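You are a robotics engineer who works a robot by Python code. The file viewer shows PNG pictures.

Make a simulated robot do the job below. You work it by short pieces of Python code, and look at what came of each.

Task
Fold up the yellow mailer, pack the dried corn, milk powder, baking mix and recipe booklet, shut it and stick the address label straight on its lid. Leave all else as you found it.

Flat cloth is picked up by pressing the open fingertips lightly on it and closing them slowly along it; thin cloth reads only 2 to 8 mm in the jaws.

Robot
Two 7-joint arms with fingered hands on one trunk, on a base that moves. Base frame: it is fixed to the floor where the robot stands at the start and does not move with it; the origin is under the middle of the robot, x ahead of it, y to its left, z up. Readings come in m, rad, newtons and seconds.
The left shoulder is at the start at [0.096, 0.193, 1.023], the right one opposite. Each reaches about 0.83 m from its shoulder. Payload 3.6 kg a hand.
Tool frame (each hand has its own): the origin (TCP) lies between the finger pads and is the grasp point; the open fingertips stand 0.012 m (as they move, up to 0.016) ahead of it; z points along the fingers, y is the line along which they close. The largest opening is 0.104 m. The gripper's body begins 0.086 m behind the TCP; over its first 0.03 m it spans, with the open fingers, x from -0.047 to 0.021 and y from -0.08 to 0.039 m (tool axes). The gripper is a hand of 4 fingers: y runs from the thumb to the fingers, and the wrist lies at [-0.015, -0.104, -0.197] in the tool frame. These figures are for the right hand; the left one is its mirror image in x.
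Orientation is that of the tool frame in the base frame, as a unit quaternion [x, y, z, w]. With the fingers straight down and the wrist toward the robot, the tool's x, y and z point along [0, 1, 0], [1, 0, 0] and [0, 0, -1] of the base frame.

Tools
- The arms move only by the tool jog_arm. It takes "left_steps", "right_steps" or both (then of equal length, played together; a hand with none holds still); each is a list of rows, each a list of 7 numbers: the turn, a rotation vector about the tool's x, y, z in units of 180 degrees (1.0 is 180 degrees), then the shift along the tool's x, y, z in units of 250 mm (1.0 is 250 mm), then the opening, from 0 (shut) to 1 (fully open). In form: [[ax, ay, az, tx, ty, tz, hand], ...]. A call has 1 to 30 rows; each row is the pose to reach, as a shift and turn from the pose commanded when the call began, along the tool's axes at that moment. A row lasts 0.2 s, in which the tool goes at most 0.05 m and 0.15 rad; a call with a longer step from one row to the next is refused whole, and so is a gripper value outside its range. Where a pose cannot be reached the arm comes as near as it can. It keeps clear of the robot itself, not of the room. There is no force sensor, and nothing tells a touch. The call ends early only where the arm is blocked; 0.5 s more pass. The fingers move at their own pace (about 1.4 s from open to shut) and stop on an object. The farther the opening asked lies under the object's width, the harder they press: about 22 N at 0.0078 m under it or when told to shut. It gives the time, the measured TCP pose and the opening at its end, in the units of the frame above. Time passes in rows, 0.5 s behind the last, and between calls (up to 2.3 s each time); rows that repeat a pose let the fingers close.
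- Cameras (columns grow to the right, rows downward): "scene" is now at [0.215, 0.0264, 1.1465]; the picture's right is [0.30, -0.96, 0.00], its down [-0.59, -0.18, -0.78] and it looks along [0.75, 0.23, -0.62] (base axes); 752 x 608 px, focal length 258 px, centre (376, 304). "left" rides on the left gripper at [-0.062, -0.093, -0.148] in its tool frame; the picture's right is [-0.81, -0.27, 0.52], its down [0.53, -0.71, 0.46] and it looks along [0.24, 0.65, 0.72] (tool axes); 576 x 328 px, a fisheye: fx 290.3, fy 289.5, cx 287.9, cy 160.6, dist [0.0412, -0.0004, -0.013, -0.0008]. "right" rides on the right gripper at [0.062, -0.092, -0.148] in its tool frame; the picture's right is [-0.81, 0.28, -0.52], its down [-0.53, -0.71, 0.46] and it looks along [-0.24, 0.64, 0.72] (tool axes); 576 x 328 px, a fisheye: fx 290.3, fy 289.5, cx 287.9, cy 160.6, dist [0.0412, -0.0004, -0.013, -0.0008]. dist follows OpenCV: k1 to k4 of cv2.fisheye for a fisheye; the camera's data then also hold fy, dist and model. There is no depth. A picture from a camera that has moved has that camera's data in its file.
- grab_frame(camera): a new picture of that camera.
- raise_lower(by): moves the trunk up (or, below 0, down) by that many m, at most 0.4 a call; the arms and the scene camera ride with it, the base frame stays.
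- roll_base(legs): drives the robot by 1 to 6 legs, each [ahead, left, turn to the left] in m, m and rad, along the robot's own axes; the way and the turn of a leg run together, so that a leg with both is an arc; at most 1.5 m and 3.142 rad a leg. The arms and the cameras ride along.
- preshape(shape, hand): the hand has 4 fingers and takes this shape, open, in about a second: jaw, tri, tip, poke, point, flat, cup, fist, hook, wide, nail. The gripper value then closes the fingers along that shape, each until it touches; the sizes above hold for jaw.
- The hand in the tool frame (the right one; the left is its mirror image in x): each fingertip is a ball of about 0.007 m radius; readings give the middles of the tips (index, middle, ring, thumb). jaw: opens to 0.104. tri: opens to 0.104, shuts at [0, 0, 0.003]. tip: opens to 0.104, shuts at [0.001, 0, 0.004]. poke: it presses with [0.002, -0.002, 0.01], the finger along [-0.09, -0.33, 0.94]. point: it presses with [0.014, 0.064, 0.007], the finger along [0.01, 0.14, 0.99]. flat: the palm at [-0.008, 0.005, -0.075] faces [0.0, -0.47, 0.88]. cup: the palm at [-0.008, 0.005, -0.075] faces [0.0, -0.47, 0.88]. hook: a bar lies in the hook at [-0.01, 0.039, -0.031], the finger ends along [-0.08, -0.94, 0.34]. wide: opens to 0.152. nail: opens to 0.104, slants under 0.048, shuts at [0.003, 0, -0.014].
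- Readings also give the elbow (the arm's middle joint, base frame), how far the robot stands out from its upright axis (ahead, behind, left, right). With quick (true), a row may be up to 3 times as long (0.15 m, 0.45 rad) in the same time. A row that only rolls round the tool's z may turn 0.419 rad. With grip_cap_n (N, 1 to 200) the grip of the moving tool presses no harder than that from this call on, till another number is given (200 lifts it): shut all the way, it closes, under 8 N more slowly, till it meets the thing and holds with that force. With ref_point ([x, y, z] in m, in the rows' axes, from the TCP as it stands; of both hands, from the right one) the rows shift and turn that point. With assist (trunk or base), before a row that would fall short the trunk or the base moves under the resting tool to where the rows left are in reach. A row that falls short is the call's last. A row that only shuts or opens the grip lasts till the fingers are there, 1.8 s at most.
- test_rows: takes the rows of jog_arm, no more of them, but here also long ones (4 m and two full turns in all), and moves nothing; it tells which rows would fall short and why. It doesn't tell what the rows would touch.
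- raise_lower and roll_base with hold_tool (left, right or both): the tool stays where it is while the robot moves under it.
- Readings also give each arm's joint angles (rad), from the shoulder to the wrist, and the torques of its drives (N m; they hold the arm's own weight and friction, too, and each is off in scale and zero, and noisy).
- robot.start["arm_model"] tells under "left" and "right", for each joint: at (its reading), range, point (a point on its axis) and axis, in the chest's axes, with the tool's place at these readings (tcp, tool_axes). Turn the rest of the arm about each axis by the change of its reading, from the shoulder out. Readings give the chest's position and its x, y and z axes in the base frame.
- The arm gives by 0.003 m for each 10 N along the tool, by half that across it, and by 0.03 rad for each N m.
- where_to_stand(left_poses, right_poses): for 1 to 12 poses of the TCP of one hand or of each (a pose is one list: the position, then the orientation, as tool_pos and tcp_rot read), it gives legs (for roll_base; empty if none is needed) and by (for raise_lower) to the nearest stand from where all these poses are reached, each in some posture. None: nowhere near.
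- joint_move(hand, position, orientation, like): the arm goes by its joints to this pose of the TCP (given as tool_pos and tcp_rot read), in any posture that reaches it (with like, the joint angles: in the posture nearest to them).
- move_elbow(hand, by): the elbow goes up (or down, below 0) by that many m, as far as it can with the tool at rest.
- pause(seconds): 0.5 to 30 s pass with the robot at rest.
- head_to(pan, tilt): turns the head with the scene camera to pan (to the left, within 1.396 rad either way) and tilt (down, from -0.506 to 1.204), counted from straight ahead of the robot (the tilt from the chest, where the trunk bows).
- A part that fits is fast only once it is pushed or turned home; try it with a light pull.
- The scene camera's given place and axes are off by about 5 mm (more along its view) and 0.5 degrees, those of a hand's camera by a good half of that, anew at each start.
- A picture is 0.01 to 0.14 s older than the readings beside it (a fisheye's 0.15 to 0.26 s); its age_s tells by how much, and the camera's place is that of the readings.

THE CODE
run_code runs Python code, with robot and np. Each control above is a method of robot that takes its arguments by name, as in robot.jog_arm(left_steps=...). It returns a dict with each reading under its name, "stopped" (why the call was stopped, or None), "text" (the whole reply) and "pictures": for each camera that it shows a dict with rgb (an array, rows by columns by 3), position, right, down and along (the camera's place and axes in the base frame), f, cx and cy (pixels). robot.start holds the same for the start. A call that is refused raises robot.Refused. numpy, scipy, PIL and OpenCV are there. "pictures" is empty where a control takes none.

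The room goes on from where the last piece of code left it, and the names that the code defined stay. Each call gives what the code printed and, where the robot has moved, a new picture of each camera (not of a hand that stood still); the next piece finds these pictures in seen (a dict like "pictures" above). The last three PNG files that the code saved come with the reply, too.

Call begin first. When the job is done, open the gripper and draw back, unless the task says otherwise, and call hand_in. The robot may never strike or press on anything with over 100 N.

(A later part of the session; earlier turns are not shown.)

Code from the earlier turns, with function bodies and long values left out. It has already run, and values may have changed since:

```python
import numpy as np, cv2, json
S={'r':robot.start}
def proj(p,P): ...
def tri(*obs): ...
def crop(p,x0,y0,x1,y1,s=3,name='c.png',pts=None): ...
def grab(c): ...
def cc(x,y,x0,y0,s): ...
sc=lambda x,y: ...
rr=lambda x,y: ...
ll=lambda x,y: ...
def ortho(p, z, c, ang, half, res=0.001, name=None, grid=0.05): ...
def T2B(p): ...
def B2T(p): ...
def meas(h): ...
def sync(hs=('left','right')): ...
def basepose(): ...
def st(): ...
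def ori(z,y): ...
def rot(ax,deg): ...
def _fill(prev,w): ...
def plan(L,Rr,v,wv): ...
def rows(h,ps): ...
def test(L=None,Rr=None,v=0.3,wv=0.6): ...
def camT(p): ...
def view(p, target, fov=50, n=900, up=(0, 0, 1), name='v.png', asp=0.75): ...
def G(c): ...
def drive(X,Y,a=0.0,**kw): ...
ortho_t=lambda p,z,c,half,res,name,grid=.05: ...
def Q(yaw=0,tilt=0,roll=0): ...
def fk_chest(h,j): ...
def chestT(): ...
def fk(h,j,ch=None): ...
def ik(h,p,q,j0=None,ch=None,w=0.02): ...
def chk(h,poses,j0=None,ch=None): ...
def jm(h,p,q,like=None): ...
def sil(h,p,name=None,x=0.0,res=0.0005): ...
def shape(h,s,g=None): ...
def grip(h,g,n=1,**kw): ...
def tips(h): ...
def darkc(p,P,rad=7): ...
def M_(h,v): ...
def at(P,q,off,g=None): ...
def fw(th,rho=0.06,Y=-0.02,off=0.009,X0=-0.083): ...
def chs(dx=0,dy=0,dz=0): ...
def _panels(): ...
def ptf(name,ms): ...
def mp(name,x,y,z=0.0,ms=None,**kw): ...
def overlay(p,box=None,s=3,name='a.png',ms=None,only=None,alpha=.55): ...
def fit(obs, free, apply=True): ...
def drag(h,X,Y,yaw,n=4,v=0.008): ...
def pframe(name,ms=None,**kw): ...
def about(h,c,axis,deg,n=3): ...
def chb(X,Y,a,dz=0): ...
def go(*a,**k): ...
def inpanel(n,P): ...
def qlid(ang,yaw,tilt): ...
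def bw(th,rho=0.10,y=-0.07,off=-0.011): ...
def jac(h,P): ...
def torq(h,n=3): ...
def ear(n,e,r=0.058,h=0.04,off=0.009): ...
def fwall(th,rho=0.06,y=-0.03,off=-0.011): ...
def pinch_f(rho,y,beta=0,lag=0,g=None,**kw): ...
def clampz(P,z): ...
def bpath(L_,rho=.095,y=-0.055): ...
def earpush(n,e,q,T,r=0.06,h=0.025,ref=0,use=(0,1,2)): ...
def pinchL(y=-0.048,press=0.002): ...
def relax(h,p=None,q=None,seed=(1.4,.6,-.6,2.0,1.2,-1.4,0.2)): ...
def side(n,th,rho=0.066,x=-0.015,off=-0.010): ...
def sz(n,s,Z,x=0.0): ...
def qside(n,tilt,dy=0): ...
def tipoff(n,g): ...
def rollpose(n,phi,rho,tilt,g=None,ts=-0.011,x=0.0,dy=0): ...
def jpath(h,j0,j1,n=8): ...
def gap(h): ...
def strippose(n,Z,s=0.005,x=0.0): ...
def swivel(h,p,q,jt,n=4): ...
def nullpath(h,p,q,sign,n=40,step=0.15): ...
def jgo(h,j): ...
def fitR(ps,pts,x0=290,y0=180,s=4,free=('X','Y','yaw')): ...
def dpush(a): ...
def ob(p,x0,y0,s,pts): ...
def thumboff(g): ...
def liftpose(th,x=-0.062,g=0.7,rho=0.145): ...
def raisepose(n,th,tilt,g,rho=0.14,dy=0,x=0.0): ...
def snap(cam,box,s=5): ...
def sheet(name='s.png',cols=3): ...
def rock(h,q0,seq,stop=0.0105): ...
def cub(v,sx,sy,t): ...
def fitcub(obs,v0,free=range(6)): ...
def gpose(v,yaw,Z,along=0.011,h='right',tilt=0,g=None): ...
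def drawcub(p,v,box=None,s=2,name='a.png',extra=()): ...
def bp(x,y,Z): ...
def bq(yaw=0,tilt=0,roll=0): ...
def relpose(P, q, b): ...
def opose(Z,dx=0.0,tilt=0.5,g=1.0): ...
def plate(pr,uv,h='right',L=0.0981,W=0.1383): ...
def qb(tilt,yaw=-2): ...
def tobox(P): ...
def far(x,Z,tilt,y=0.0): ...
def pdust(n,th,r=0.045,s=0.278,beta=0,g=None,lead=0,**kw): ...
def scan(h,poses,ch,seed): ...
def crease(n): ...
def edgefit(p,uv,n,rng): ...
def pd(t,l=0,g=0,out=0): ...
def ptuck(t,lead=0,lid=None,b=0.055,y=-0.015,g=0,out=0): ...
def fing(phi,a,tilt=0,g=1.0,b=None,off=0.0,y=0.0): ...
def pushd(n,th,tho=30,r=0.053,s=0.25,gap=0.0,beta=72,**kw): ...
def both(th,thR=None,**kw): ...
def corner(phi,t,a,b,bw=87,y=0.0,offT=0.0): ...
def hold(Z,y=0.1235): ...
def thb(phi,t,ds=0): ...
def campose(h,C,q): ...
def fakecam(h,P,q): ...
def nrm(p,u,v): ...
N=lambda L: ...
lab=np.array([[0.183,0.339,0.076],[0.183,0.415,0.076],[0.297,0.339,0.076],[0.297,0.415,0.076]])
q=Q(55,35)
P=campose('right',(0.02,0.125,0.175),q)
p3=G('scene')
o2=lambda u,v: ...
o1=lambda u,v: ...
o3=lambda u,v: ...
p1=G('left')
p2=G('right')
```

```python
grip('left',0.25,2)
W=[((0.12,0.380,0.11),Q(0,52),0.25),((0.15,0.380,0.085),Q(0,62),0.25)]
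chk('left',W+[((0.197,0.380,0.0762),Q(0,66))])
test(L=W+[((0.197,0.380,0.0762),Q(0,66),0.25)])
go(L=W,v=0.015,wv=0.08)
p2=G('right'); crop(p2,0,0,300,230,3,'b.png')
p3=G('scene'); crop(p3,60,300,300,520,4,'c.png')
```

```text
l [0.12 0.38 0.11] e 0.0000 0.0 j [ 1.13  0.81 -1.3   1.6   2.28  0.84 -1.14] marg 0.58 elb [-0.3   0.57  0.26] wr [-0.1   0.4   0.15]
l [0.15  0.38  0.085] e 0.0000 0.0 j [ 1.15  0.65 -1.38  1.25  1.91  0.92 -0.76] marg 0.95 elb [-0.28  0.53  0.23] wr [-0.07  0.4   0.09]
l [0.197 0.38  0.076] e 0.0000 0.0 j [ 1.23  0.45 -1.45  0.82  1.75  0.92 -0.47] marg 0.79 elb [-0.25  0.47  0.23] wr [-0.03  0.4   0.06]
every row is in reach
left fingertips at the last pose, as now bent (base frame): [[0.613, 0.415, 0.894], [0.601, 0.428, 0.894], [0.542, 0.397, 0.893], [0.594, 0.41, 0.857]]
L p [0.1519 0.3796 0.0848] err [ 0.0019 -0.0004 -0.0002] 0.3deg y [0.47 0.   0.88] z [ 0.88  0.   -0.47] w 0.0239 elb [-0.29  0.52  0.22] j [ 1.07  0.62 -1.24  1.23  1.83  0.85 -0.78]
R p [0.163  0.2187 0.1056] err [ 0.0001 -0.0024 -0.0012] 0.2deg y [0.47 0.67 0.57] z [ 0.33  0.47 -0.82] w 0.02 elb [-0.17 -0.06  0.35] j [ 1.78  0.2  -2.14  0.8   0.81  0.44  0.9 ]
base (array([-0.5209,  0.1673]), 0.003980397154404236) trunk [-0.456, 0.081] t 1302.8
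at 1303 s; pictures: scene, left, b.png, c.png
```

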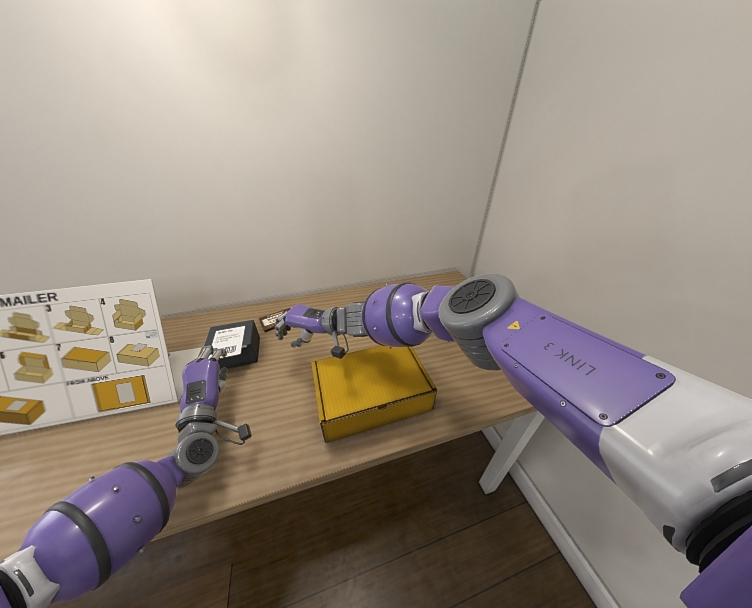

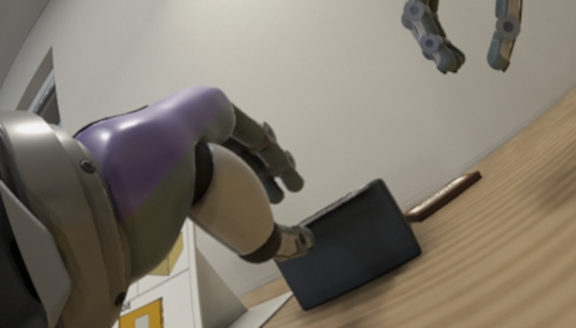

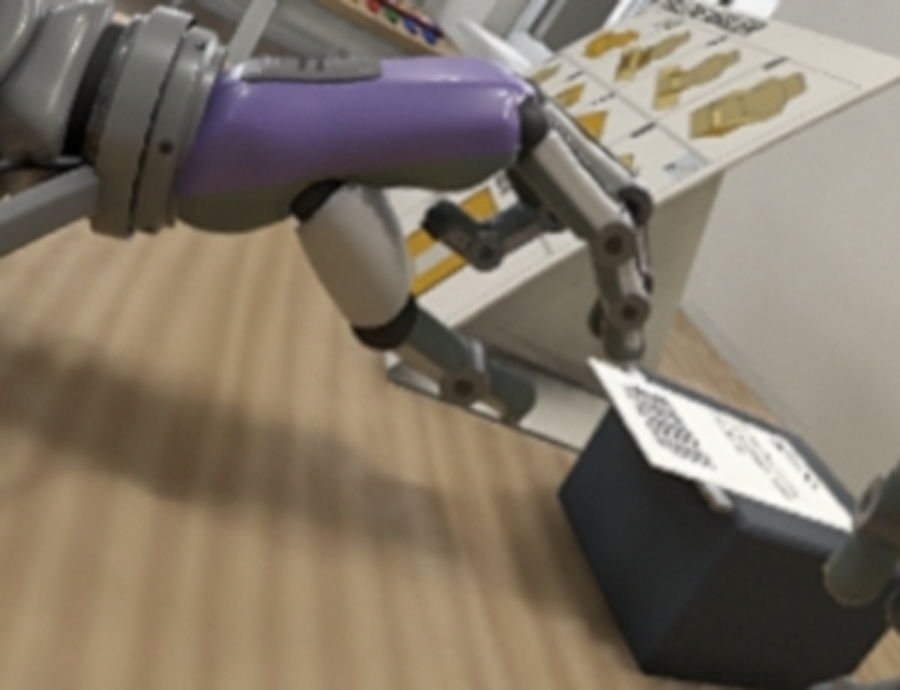

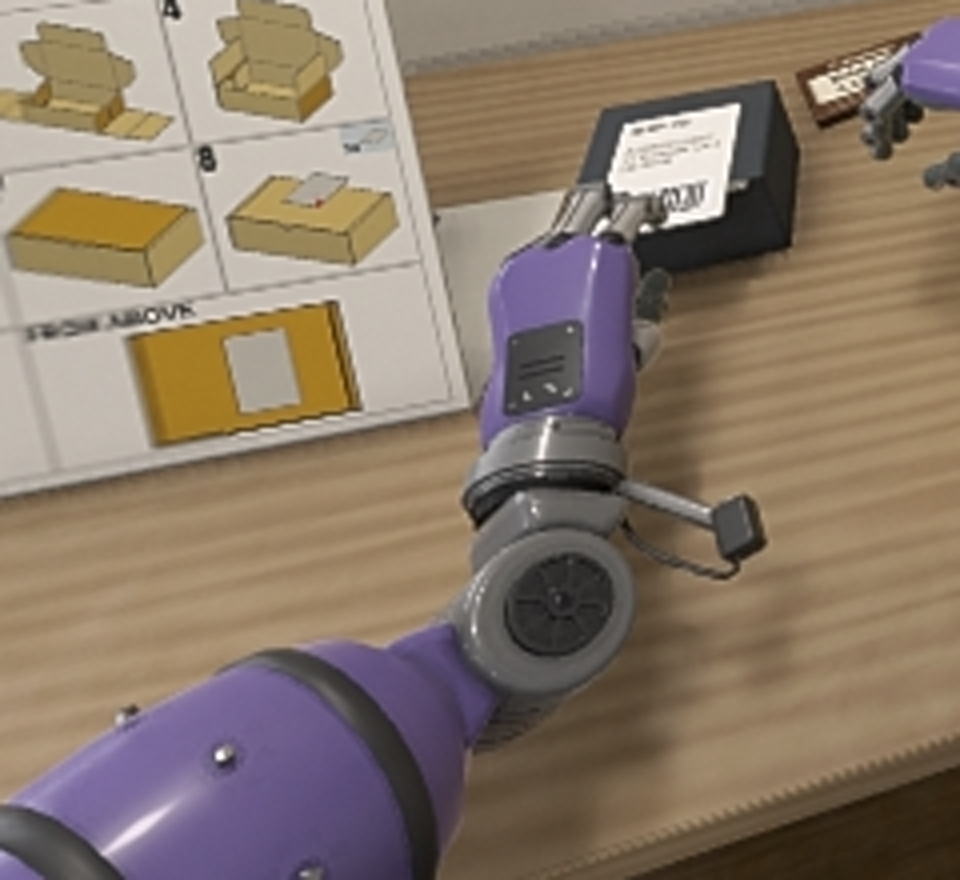

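```python
go(L=[((0.165,0.380,0.0765),Q(0,65),0.25)],v=0.005,wv=0.04)
p1=G('left'); p2=G('right')
lab=np.array([[0.184,0.342,0.0745],[0.184,0.417,0.0745],[0.184,0.3795,0.0745]])
T=tips('left'); print(T)
crop(p1,250,150,410,280,6,'a.png',pts=np.r_[lab,T[[0,1,3]]])
crop(p2,130,80,270,190,7,'b.png',pts=np.r_[lab,T[[0,1,3]]])
```

```text
L p [0.167  0.3808 0.0777] err [0.002  0.0008 0.0012] 0.3deg y [0.42 0.   0.91] z [ 0.91 -0.   -0.42] w 0.0239 elb [-0.28  0.5   0.22] j [ 1.1   0.55 -1.27  1.06  1.71  0.88 -0.62]
R p [0.1628 0.2188 0.1054] err [-0.0002 -0.0023 -0.0014] 0.2deg y [0.47 0.67 0.57] z [ 0.33  0.47 -0.82] w 0.02 elb [-0.17 -0.06  0.35] j [ 1.78  0.2  -2.14  0.8   0.81  0.44  0.9 ]
base (array([-0.5209,  0.1673]), 0.003980397154404236) trunk [-0.456, 0.081] t 1304.0
[[0.1797 0.3721 0.094 ]
 [0.1794 0.3892 0.0943]
 [0.1147 0.4056 0.0952]
 [0.1614 0.3803 0.0569]]
at 1304 s; pictures: scene, left, a.png, b.png
```

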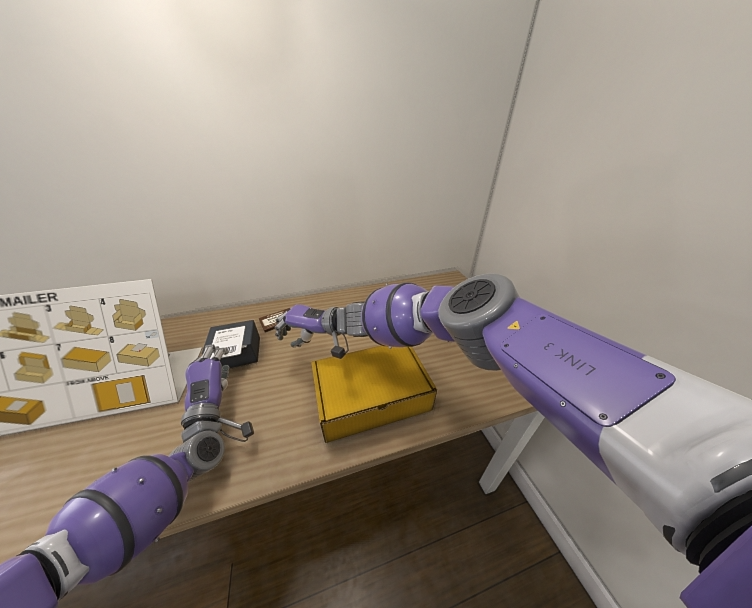

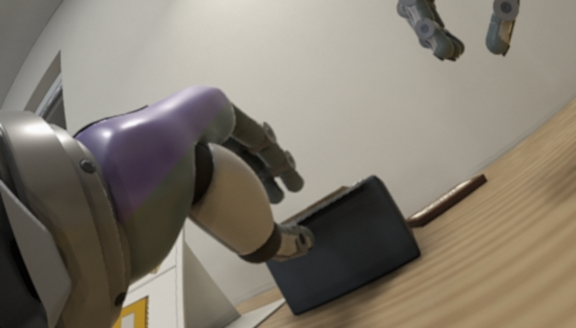

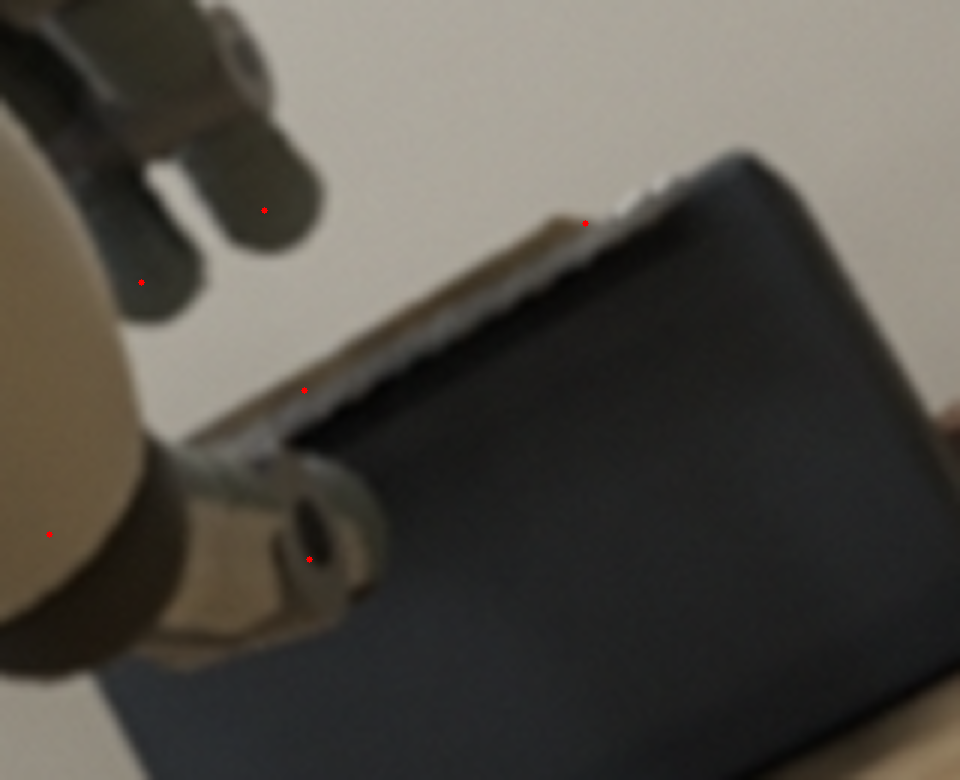

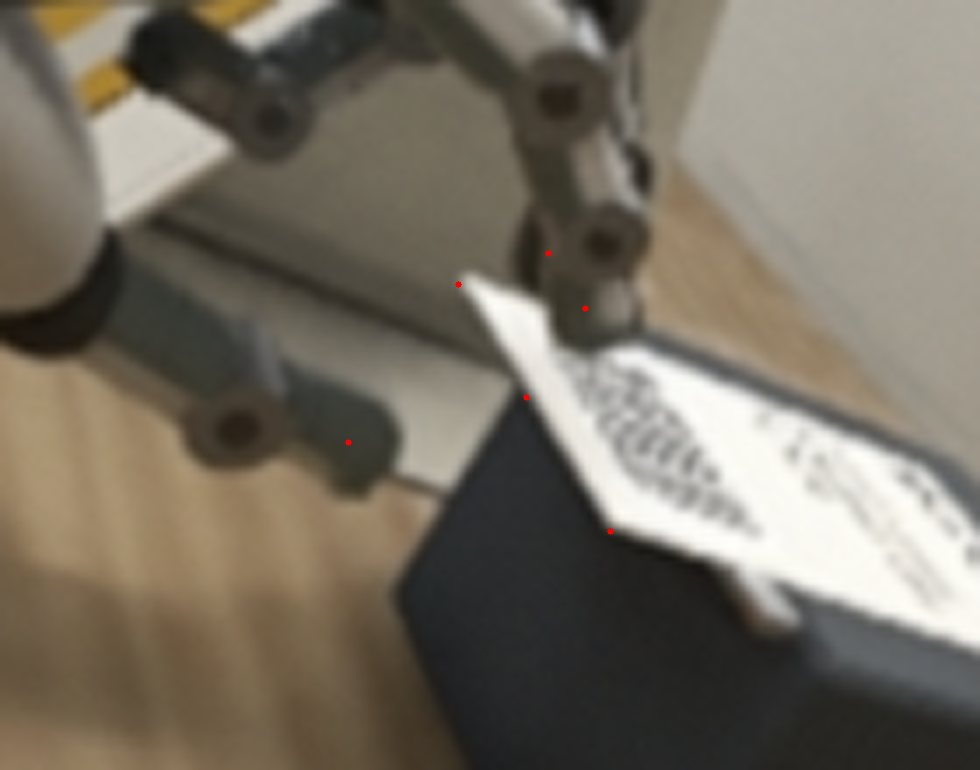

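```python
go(L=[((0.1945,0.3803,0.0765),Q(0,65),0.25)],v=0.006,wv=0.04)
p1=G('left'); p2=G('right')
lab=np.array([[0.184,0.343,0.076],[0.184,0.418,0.076],[0.184,0.3805,0.076]])
T=tips('left'); print(T)
crop(p1,250,150,410,280,6,'a.png',pts=np.r_[lab,T[[0,1,3]]])
crop(p2,130,80,270,190,7,'b.png',pts=np.r_[lab,T[[0,1,3]]])
```

```text
L p [0.1976 0.3817 0.0768] err [0.0031 0.0014 0.0003] 0.2deg y [0.42 0.   0.91] z [ 0.91 -0.   -0.42] w 0.0239 elb [-0.26  0.47  0.22] j [ 1.17  0.45 -1.29  0.85  1.64  0.84 -0.5 ]
R p [0.1629 0.2188 0.1054] err [-0.     -0.0023 -0.0014] 0.2deg y [0.47 0.67 0.57] z [ 0.33  0.47 -0.82] w 0.02 elb [-0.17 -0.06  0.35] j [ 1.78  0.2  -2.14  0.8   0.81  0.44  0.9 ]
base (array([-0.5209,  0.1673]), 0.003980397154404236) trunk [-0.456, 0.081] t 1305.4
[[0.2103 0.373  0.0931]
 [0.21   0.3901 0.0934]
 [0.1453 0.4064 0.0944]
 [0.1919 0.3812 0.056 ]]
at 1305 s; pictures: scene, left, a.png, b.png
```

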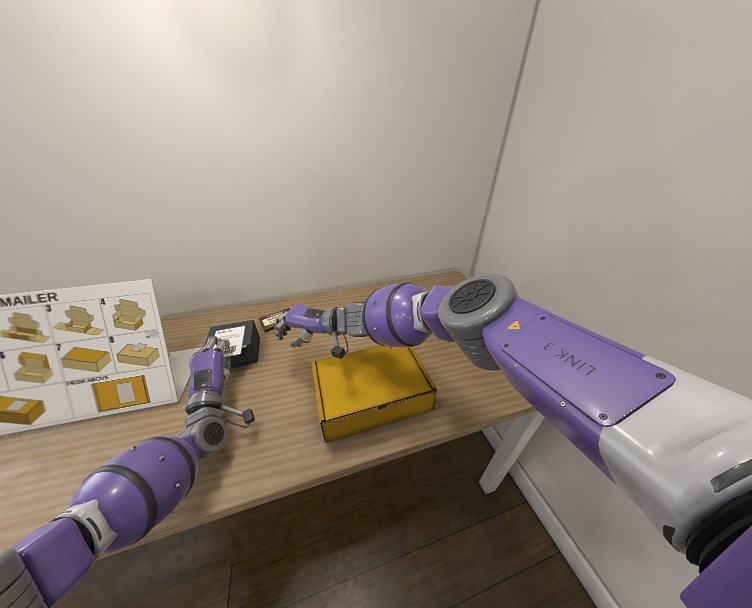

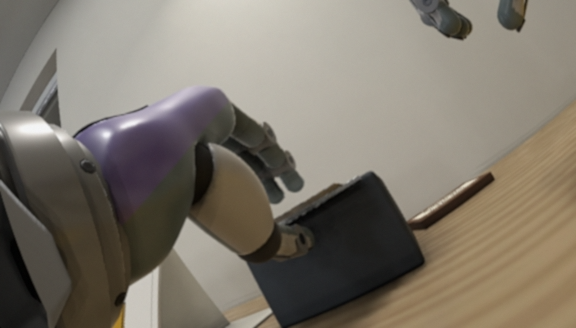

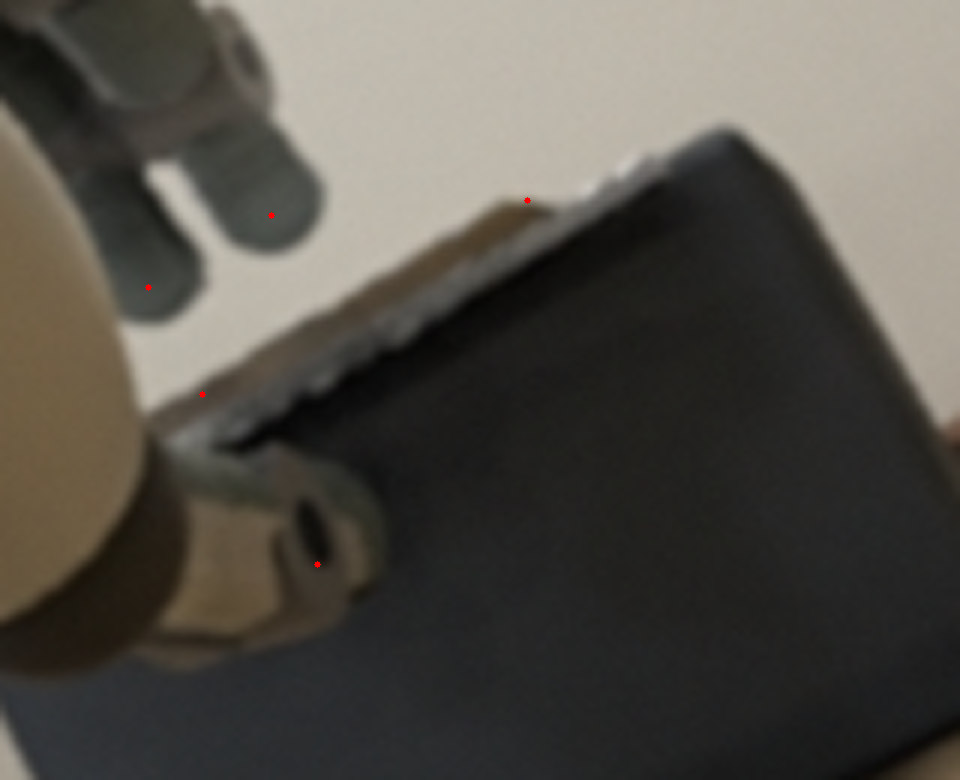

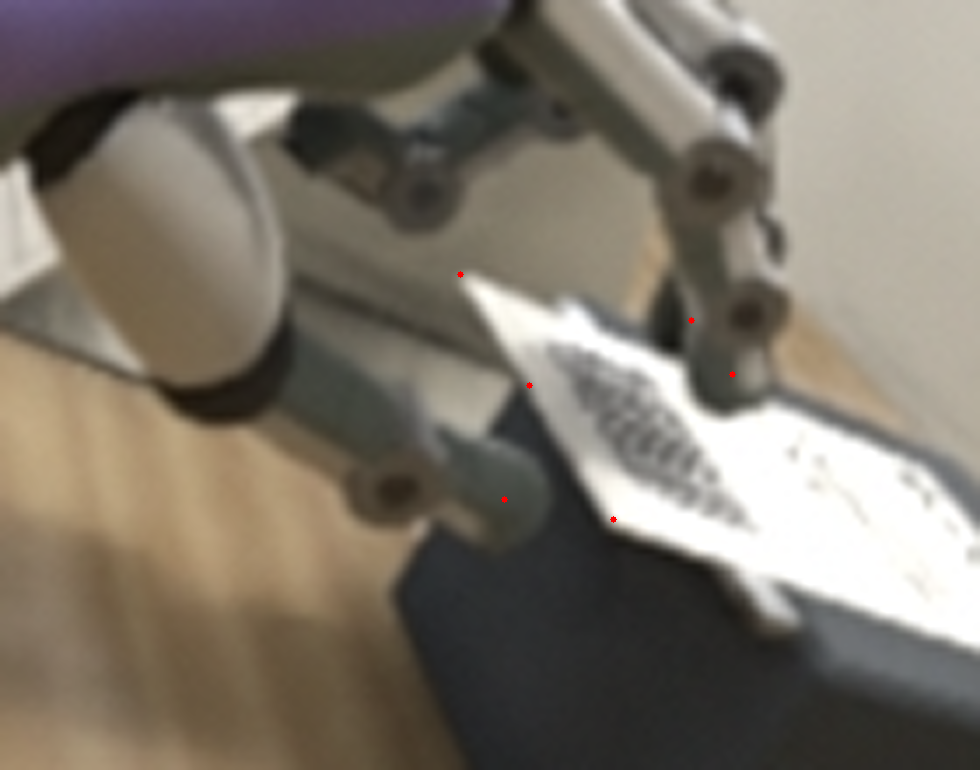

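```python
for g in (0.14,0.07):
    w=grip('left',g,1,grip_cap_n=7); print(g,w,S['r']['left_fingertips'])
w=grip('left',0.0,3,grip_cap_n=7); print(w,S['r']['left_fingertips']); st()
p1=G('left'); p2=G('right')
T=tips('left'); print(T)
crop(p1,250,150,410,280,6,'a.png',pts=np.r_[lab,T[[0,1,3]]])
crop(p2,150,90,300,200,7,'b.png',pts=np.r_[lab,T[[0,1,3]]])
```

```text
0.14 0.0136 [[-0.0085, 0.0142, 0.0033], [0.0082, 0.0148, 0.0038], [0.0247, -0.006, -0.0549], [-0.0003, -0.0153, 0.0029]]
0.07 0.0091 [[-0.0077, 0.0074, 0.0029], [0.0091, 0.0097, 0.004], [0.0255, -0.0068, -0.0582], [0.0005, -0.0051, 0.0011]]
0.0064 [[-0.0084, 0.0069, 0.0036], [0.0095, 0.0096, 0.0014], [0.0256, -0.0044, -0.0663], [0.0, -0.0053, 0.0021]]
L p [0.1973 0.3816 0.0767] err [0.0028 0.0013 0.0002] 0.2deg y [0.42 0.   0.91] z [ 0.91 -0.   -0.42] w 0.0064 elb [-0.26  0.47  0.22] j [ 1.17  0.45 -1.29  0.85  1.64  0.85 -0.5 ]
R p [0.1628 0.2188 0.1054] err [-0.0002 -0.0023 -0.0014] 0.2deg y [0.47 0.67 0.57] z [ 0.33  0.47 -0.82] w 0.02 elb [-0.17 -0.06  0.35] j [ 1.78  0.2  -2.14  0.8   0.81  0.44  0.9 ]
base (array([-0.5209,  0.1673]), 0.003980397154404236) trunk [-0.456, 0.081] t 1308.5
[[0.2035 0.3732 0.0815]
 [0.2026 0.3911 0.0848]
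 [0.1354 0.4073 0.1007]
 [0.197  0.3815 0.071 ]]
at 1309 s; pictures: scene, left, a.png, b.png
```

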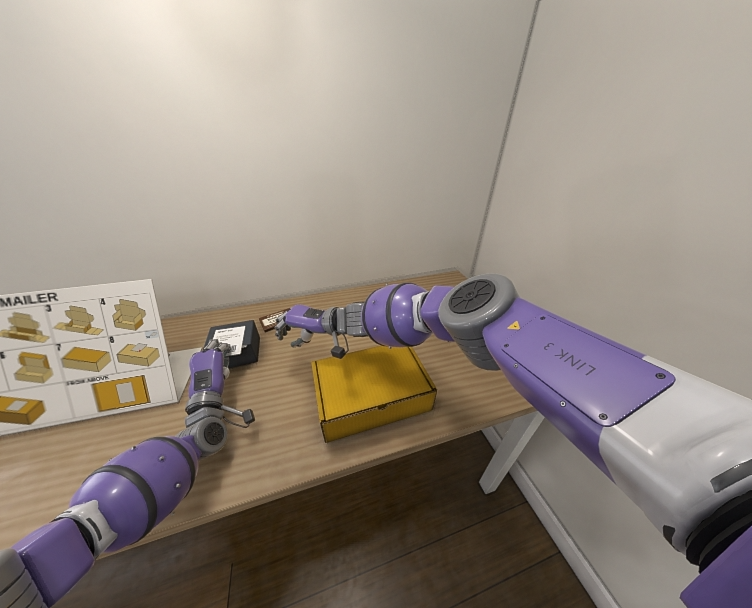

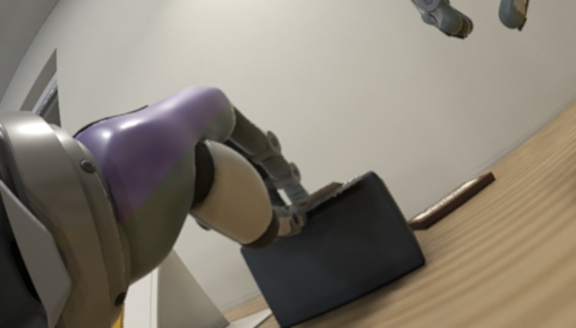

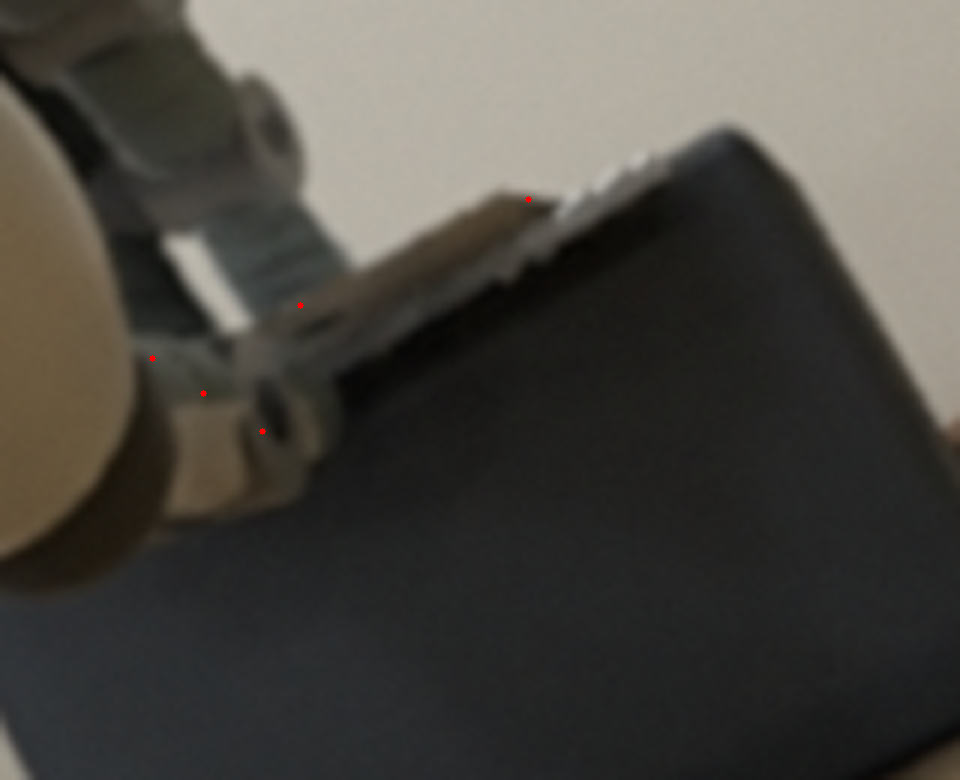

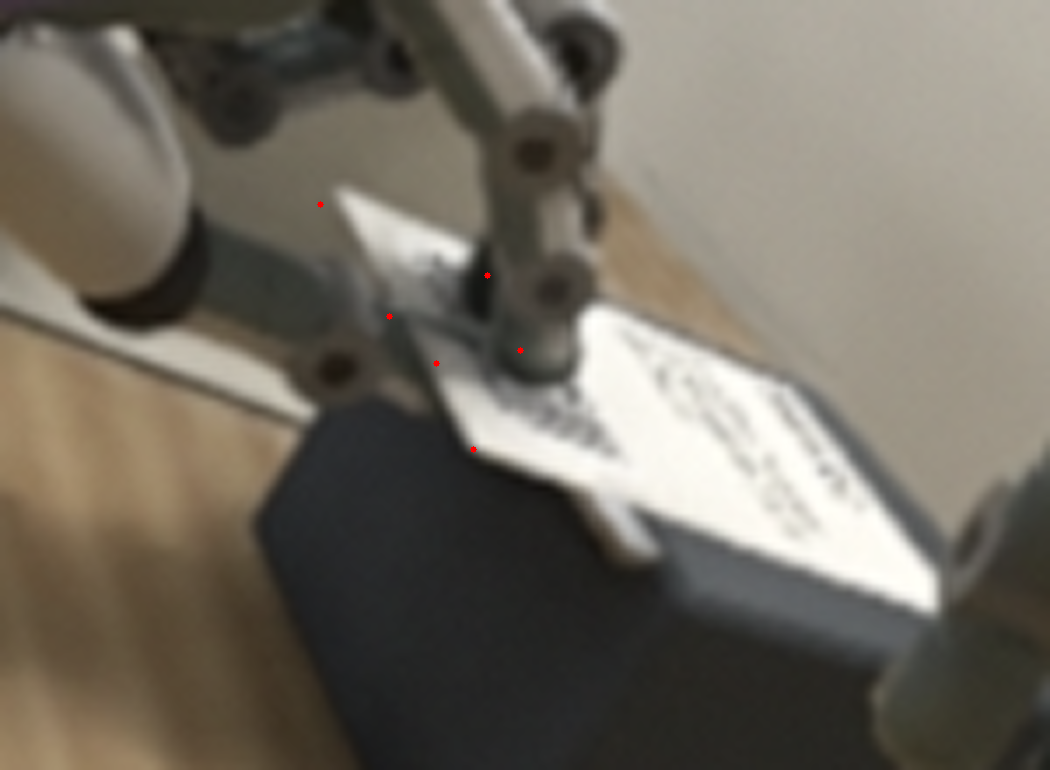

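```python
go(L=[((0.193,0.3803,0.087),Q(0,66),0.0)],v=0.003,wv=0.04)
print(S['r']['left_fingertips'])
p1=G('left'); p2=G('right')
crop(p1,250,150,410,280,6,'a.png')
crop(p2,150,90,300,200,7,'b.png',pts=lab)
```

```text
L p [0.1946 0.3802 0.0876] err [ 0.0016 -0.0001  0.0006] 0.3deg y [0.4  0.   0.91] z [ 0.91  0.   -0.4 ] w 0.0058 elb [-0.26  0.48  0.22] j [ 1.16  0.47 -1.27  0.9   1.65  0.86 -0.53]
R p [0.1628 0.2188 0.1054] err [-0.0002 -0.0023 -0.0014] 0.3deg y [0.47 0.67 0.57] z [ 0.33  0.47 -0.82] w 0.02 elb [-0.17 -0.06  0.35] j [ 1.78  0.2  -2.14  0.8   0.81  0.44  0.9 ]
base (array([-0.5209,  0.1673]), 0.003980397154404236) trunk [-0.456, 0.081] t 1309.8
[[-0.0083, 0.0081, 0.0025], [0.0095, 0.0096, 0.0014], [0.0244, -0.0039, -0.0658], [-0.0001, -0.0055, 0.0024]]
at 1310 s; pictures: scene, left, a.png, b.png
```

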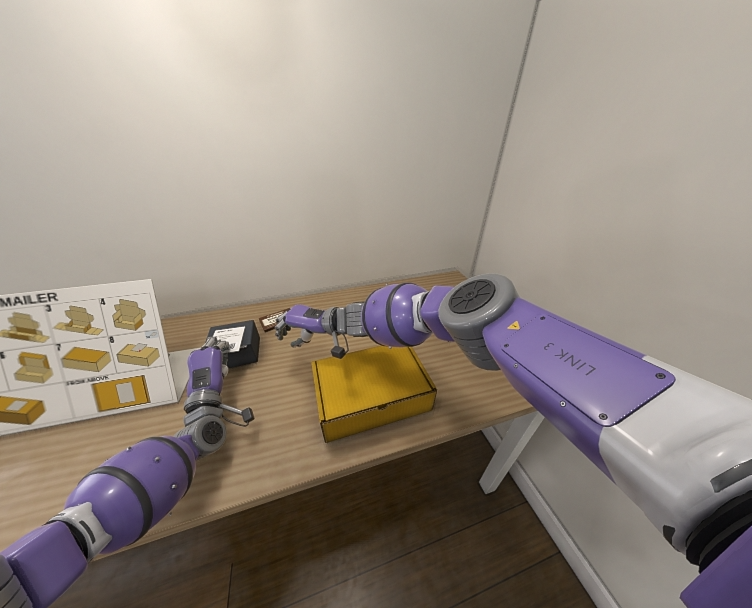

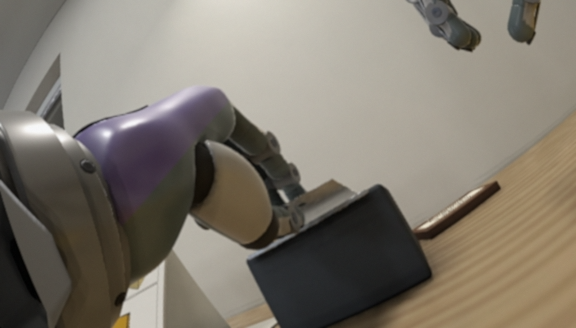

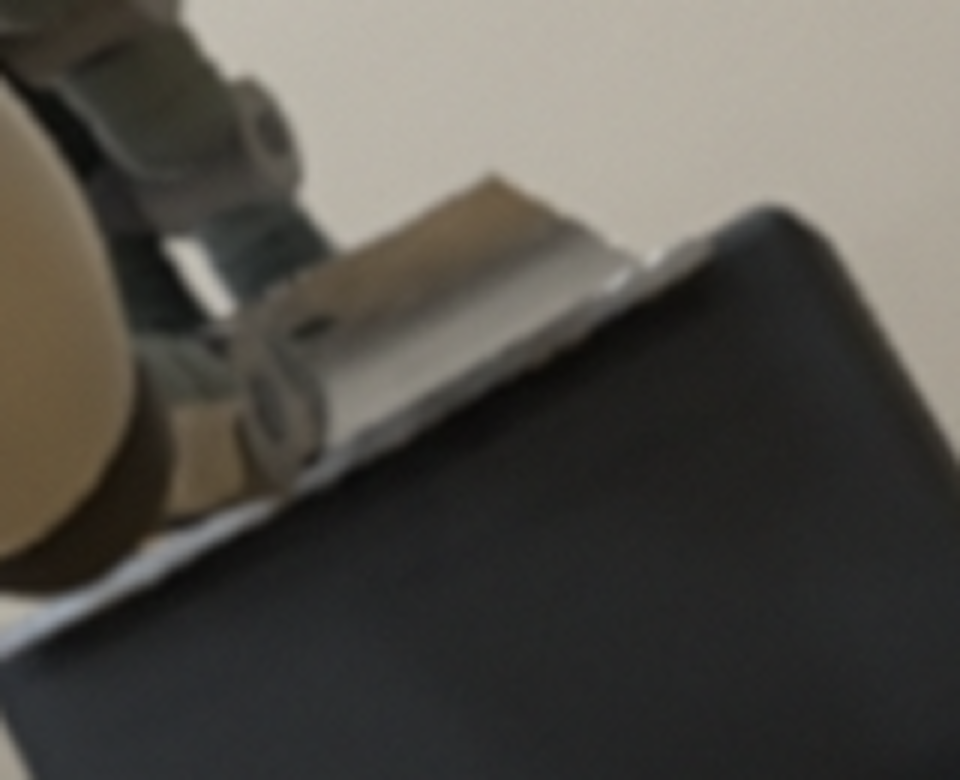

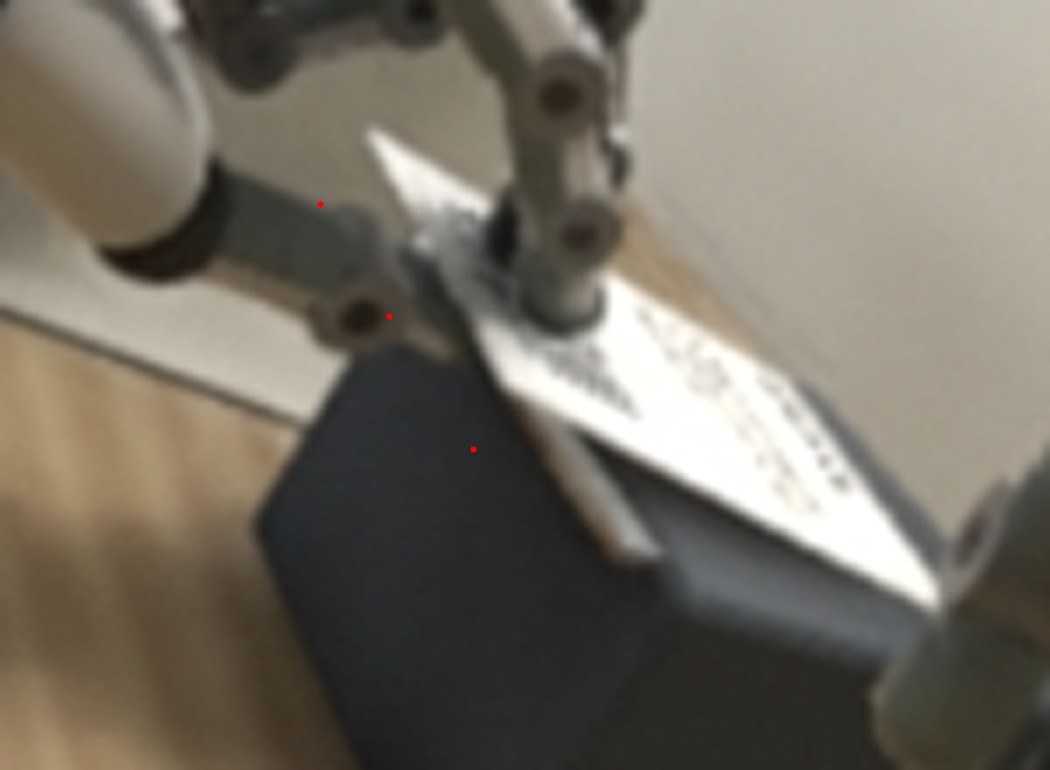

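```python
go(L=[((0.190,0.3803,0.105),Q(0,71),0.0),((0.186,0.3803,0.125),Q(0,77),0.0)],v=0.004,wv=0.03)
print(S['r']['left_fingertips'])
p1=G('left'); p2=G('right')
crop(p1,250,150,410,280,6,'a.png')
crop(p2,150,50,330,200,6,'b.png',pts=lab)
```

```text
L p [0.1875 0.3795 0.1248] err [ 0.0015 -0.0008 -0.0002] 0.2deg y [0.22 0.   0.98] z [ 0.98  0.   -0.22] w 0.0033 elb [-0.25  0.48  0.22] j [ 1.17  0.46 -1.31  0.87  1.56  1.04 -0.45]
R p [0.1628 0.2188 0.1054] err [-0.0002 -0.0023 -0.0014] 0.3deg y [0.47 0.67 0.57] z [ 0.33  0.47 -0.82] w 0.02 elb [-0.17 -0.06  0.35] j [ 1.78  0.2  -2.14  0.8   0.81  0.44  0.9 ]
base (array([-0.5209,  0.1673]), 0.003980397154404236) trunk [-0.456, 0.081] t 1312.4
[[-0.0087, 0.0064, 0.0039], [0.0083, 0.0083, 0.0034], [0.0244, -0.0039, -0.0658], [-0.0002, -0.0048, 0.0009]]
at 1312 s; pictures: scene, left, a.png, b.png
```

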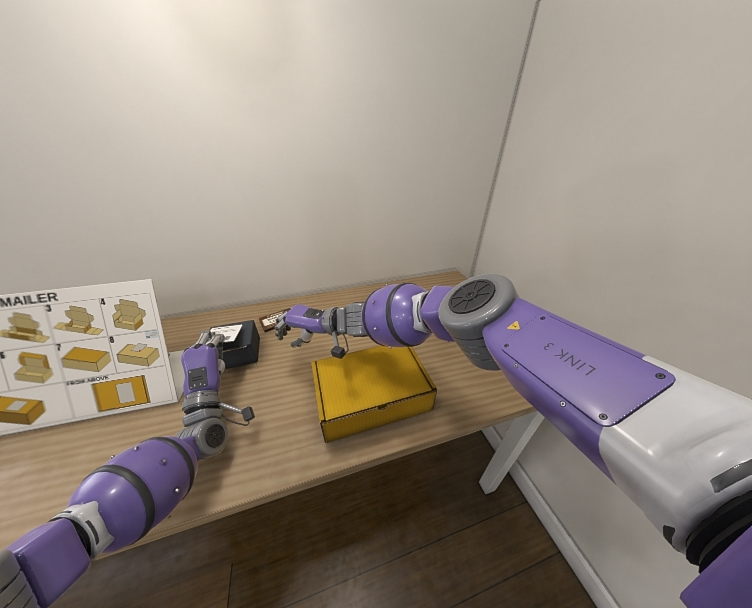

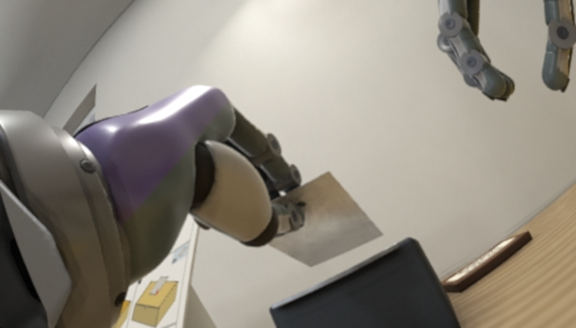

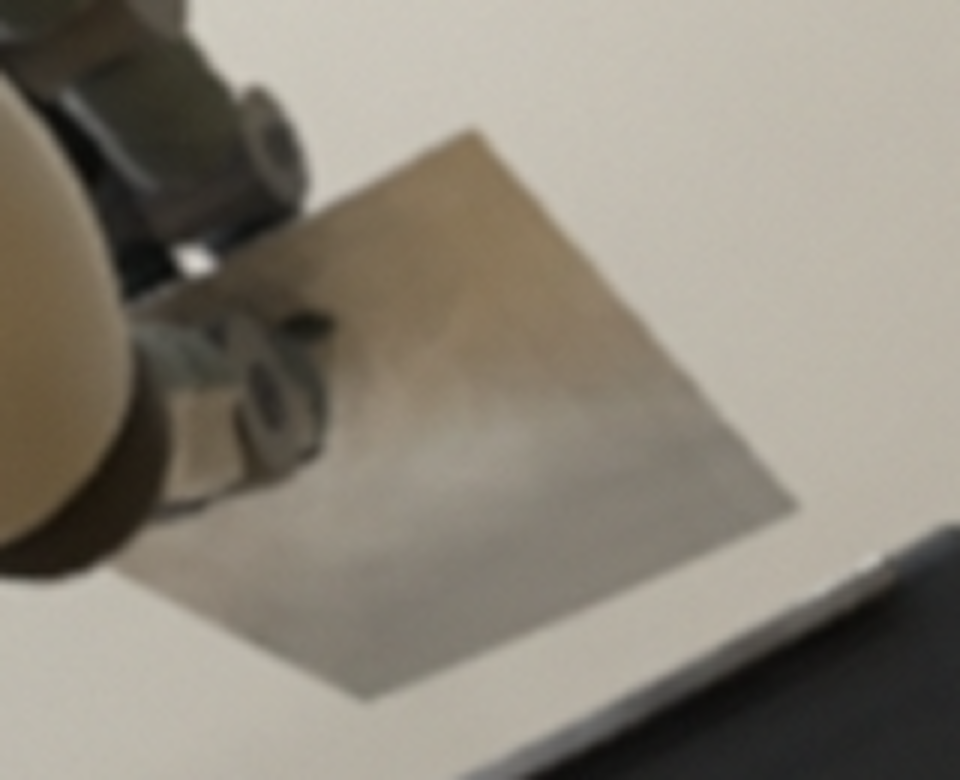

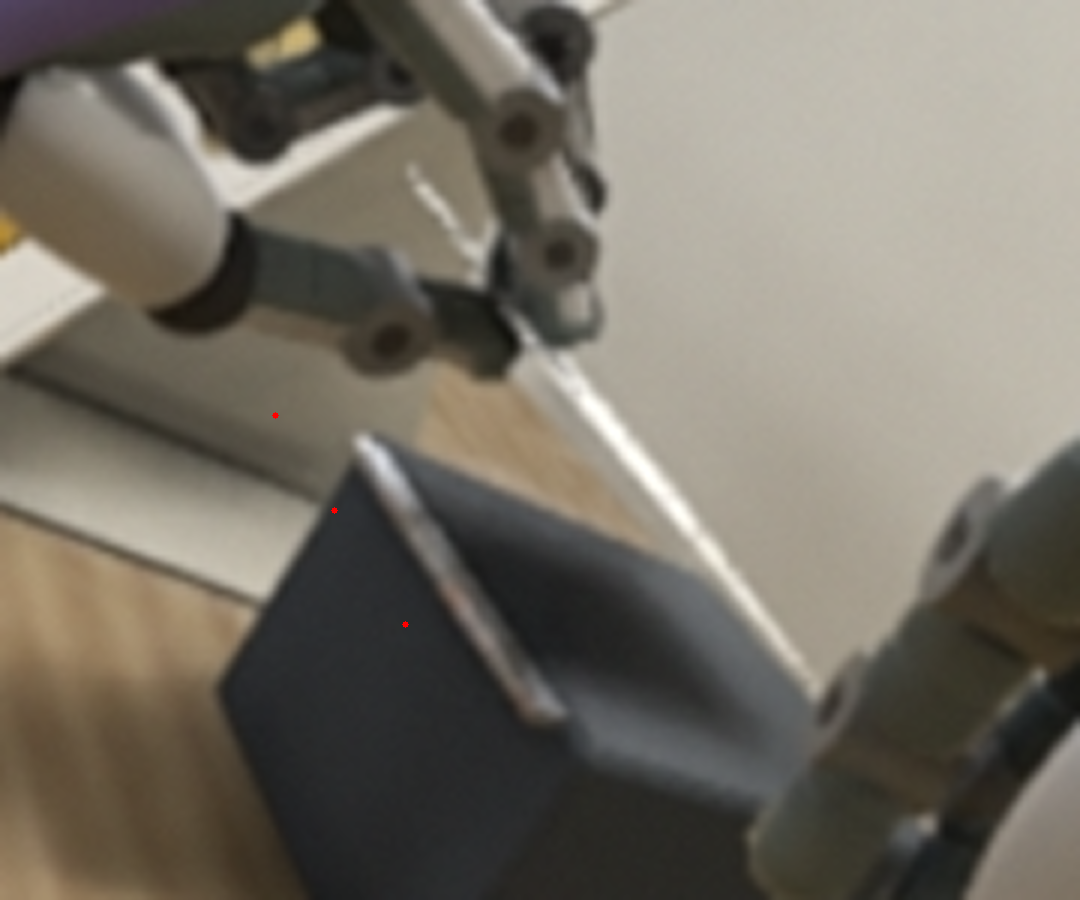

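```python
go(L=[((0.15,0.3803,0.17),Q(0,77),0.0)],v=0.008,wv=0.03)
print(S['r']['left_fingertips'])
p1=G('left'); p2=G('right'); p3=G('scene')
crop(p1,250,150,410,280,6,'a.png')
crop(p2,100,0,330,170,5,'b.png')
crop(p3,160,280,280,380,8,'c.png')
```

```text
L p [0.1517 0.3813 0.1681] err [ 0.0017  0.001  -0.0019] 0.3deg y [0.22 0.   0.97] z [ 0.97  0.   -0.22] w 0.0 elb [-0.29  0.53  0.23] j [ 1.1   0.66 -1.22  1.31  1.67  1.01 -0.72]
R p [0.1627 0.2188 0.1054] err [-0.0002 -0.0022 -0.0014] 0.3deg y [0.47 0.67 0.57] z [ 0.33  0.47 -0.82] w 0.02 elb [-0.17 -0.06  0.35] j [ 1.78  0.2  -2.14  0.8   0.81  0.44  0.9 ]
base (array([-0.5209,  0.1673]), 0.003980397154404236) trunk [-0.456, 0.081] t 1314.4
[[-0.0076, 0.0062, 0.0044], [0.009, 0.0063, 0.0038], [0.0244, -0.0039, -0.0658], [-0.0003, -0.005, 0.0031]]
at 1314 s; pictures: scene, left, a.png, b.png, c.png
```

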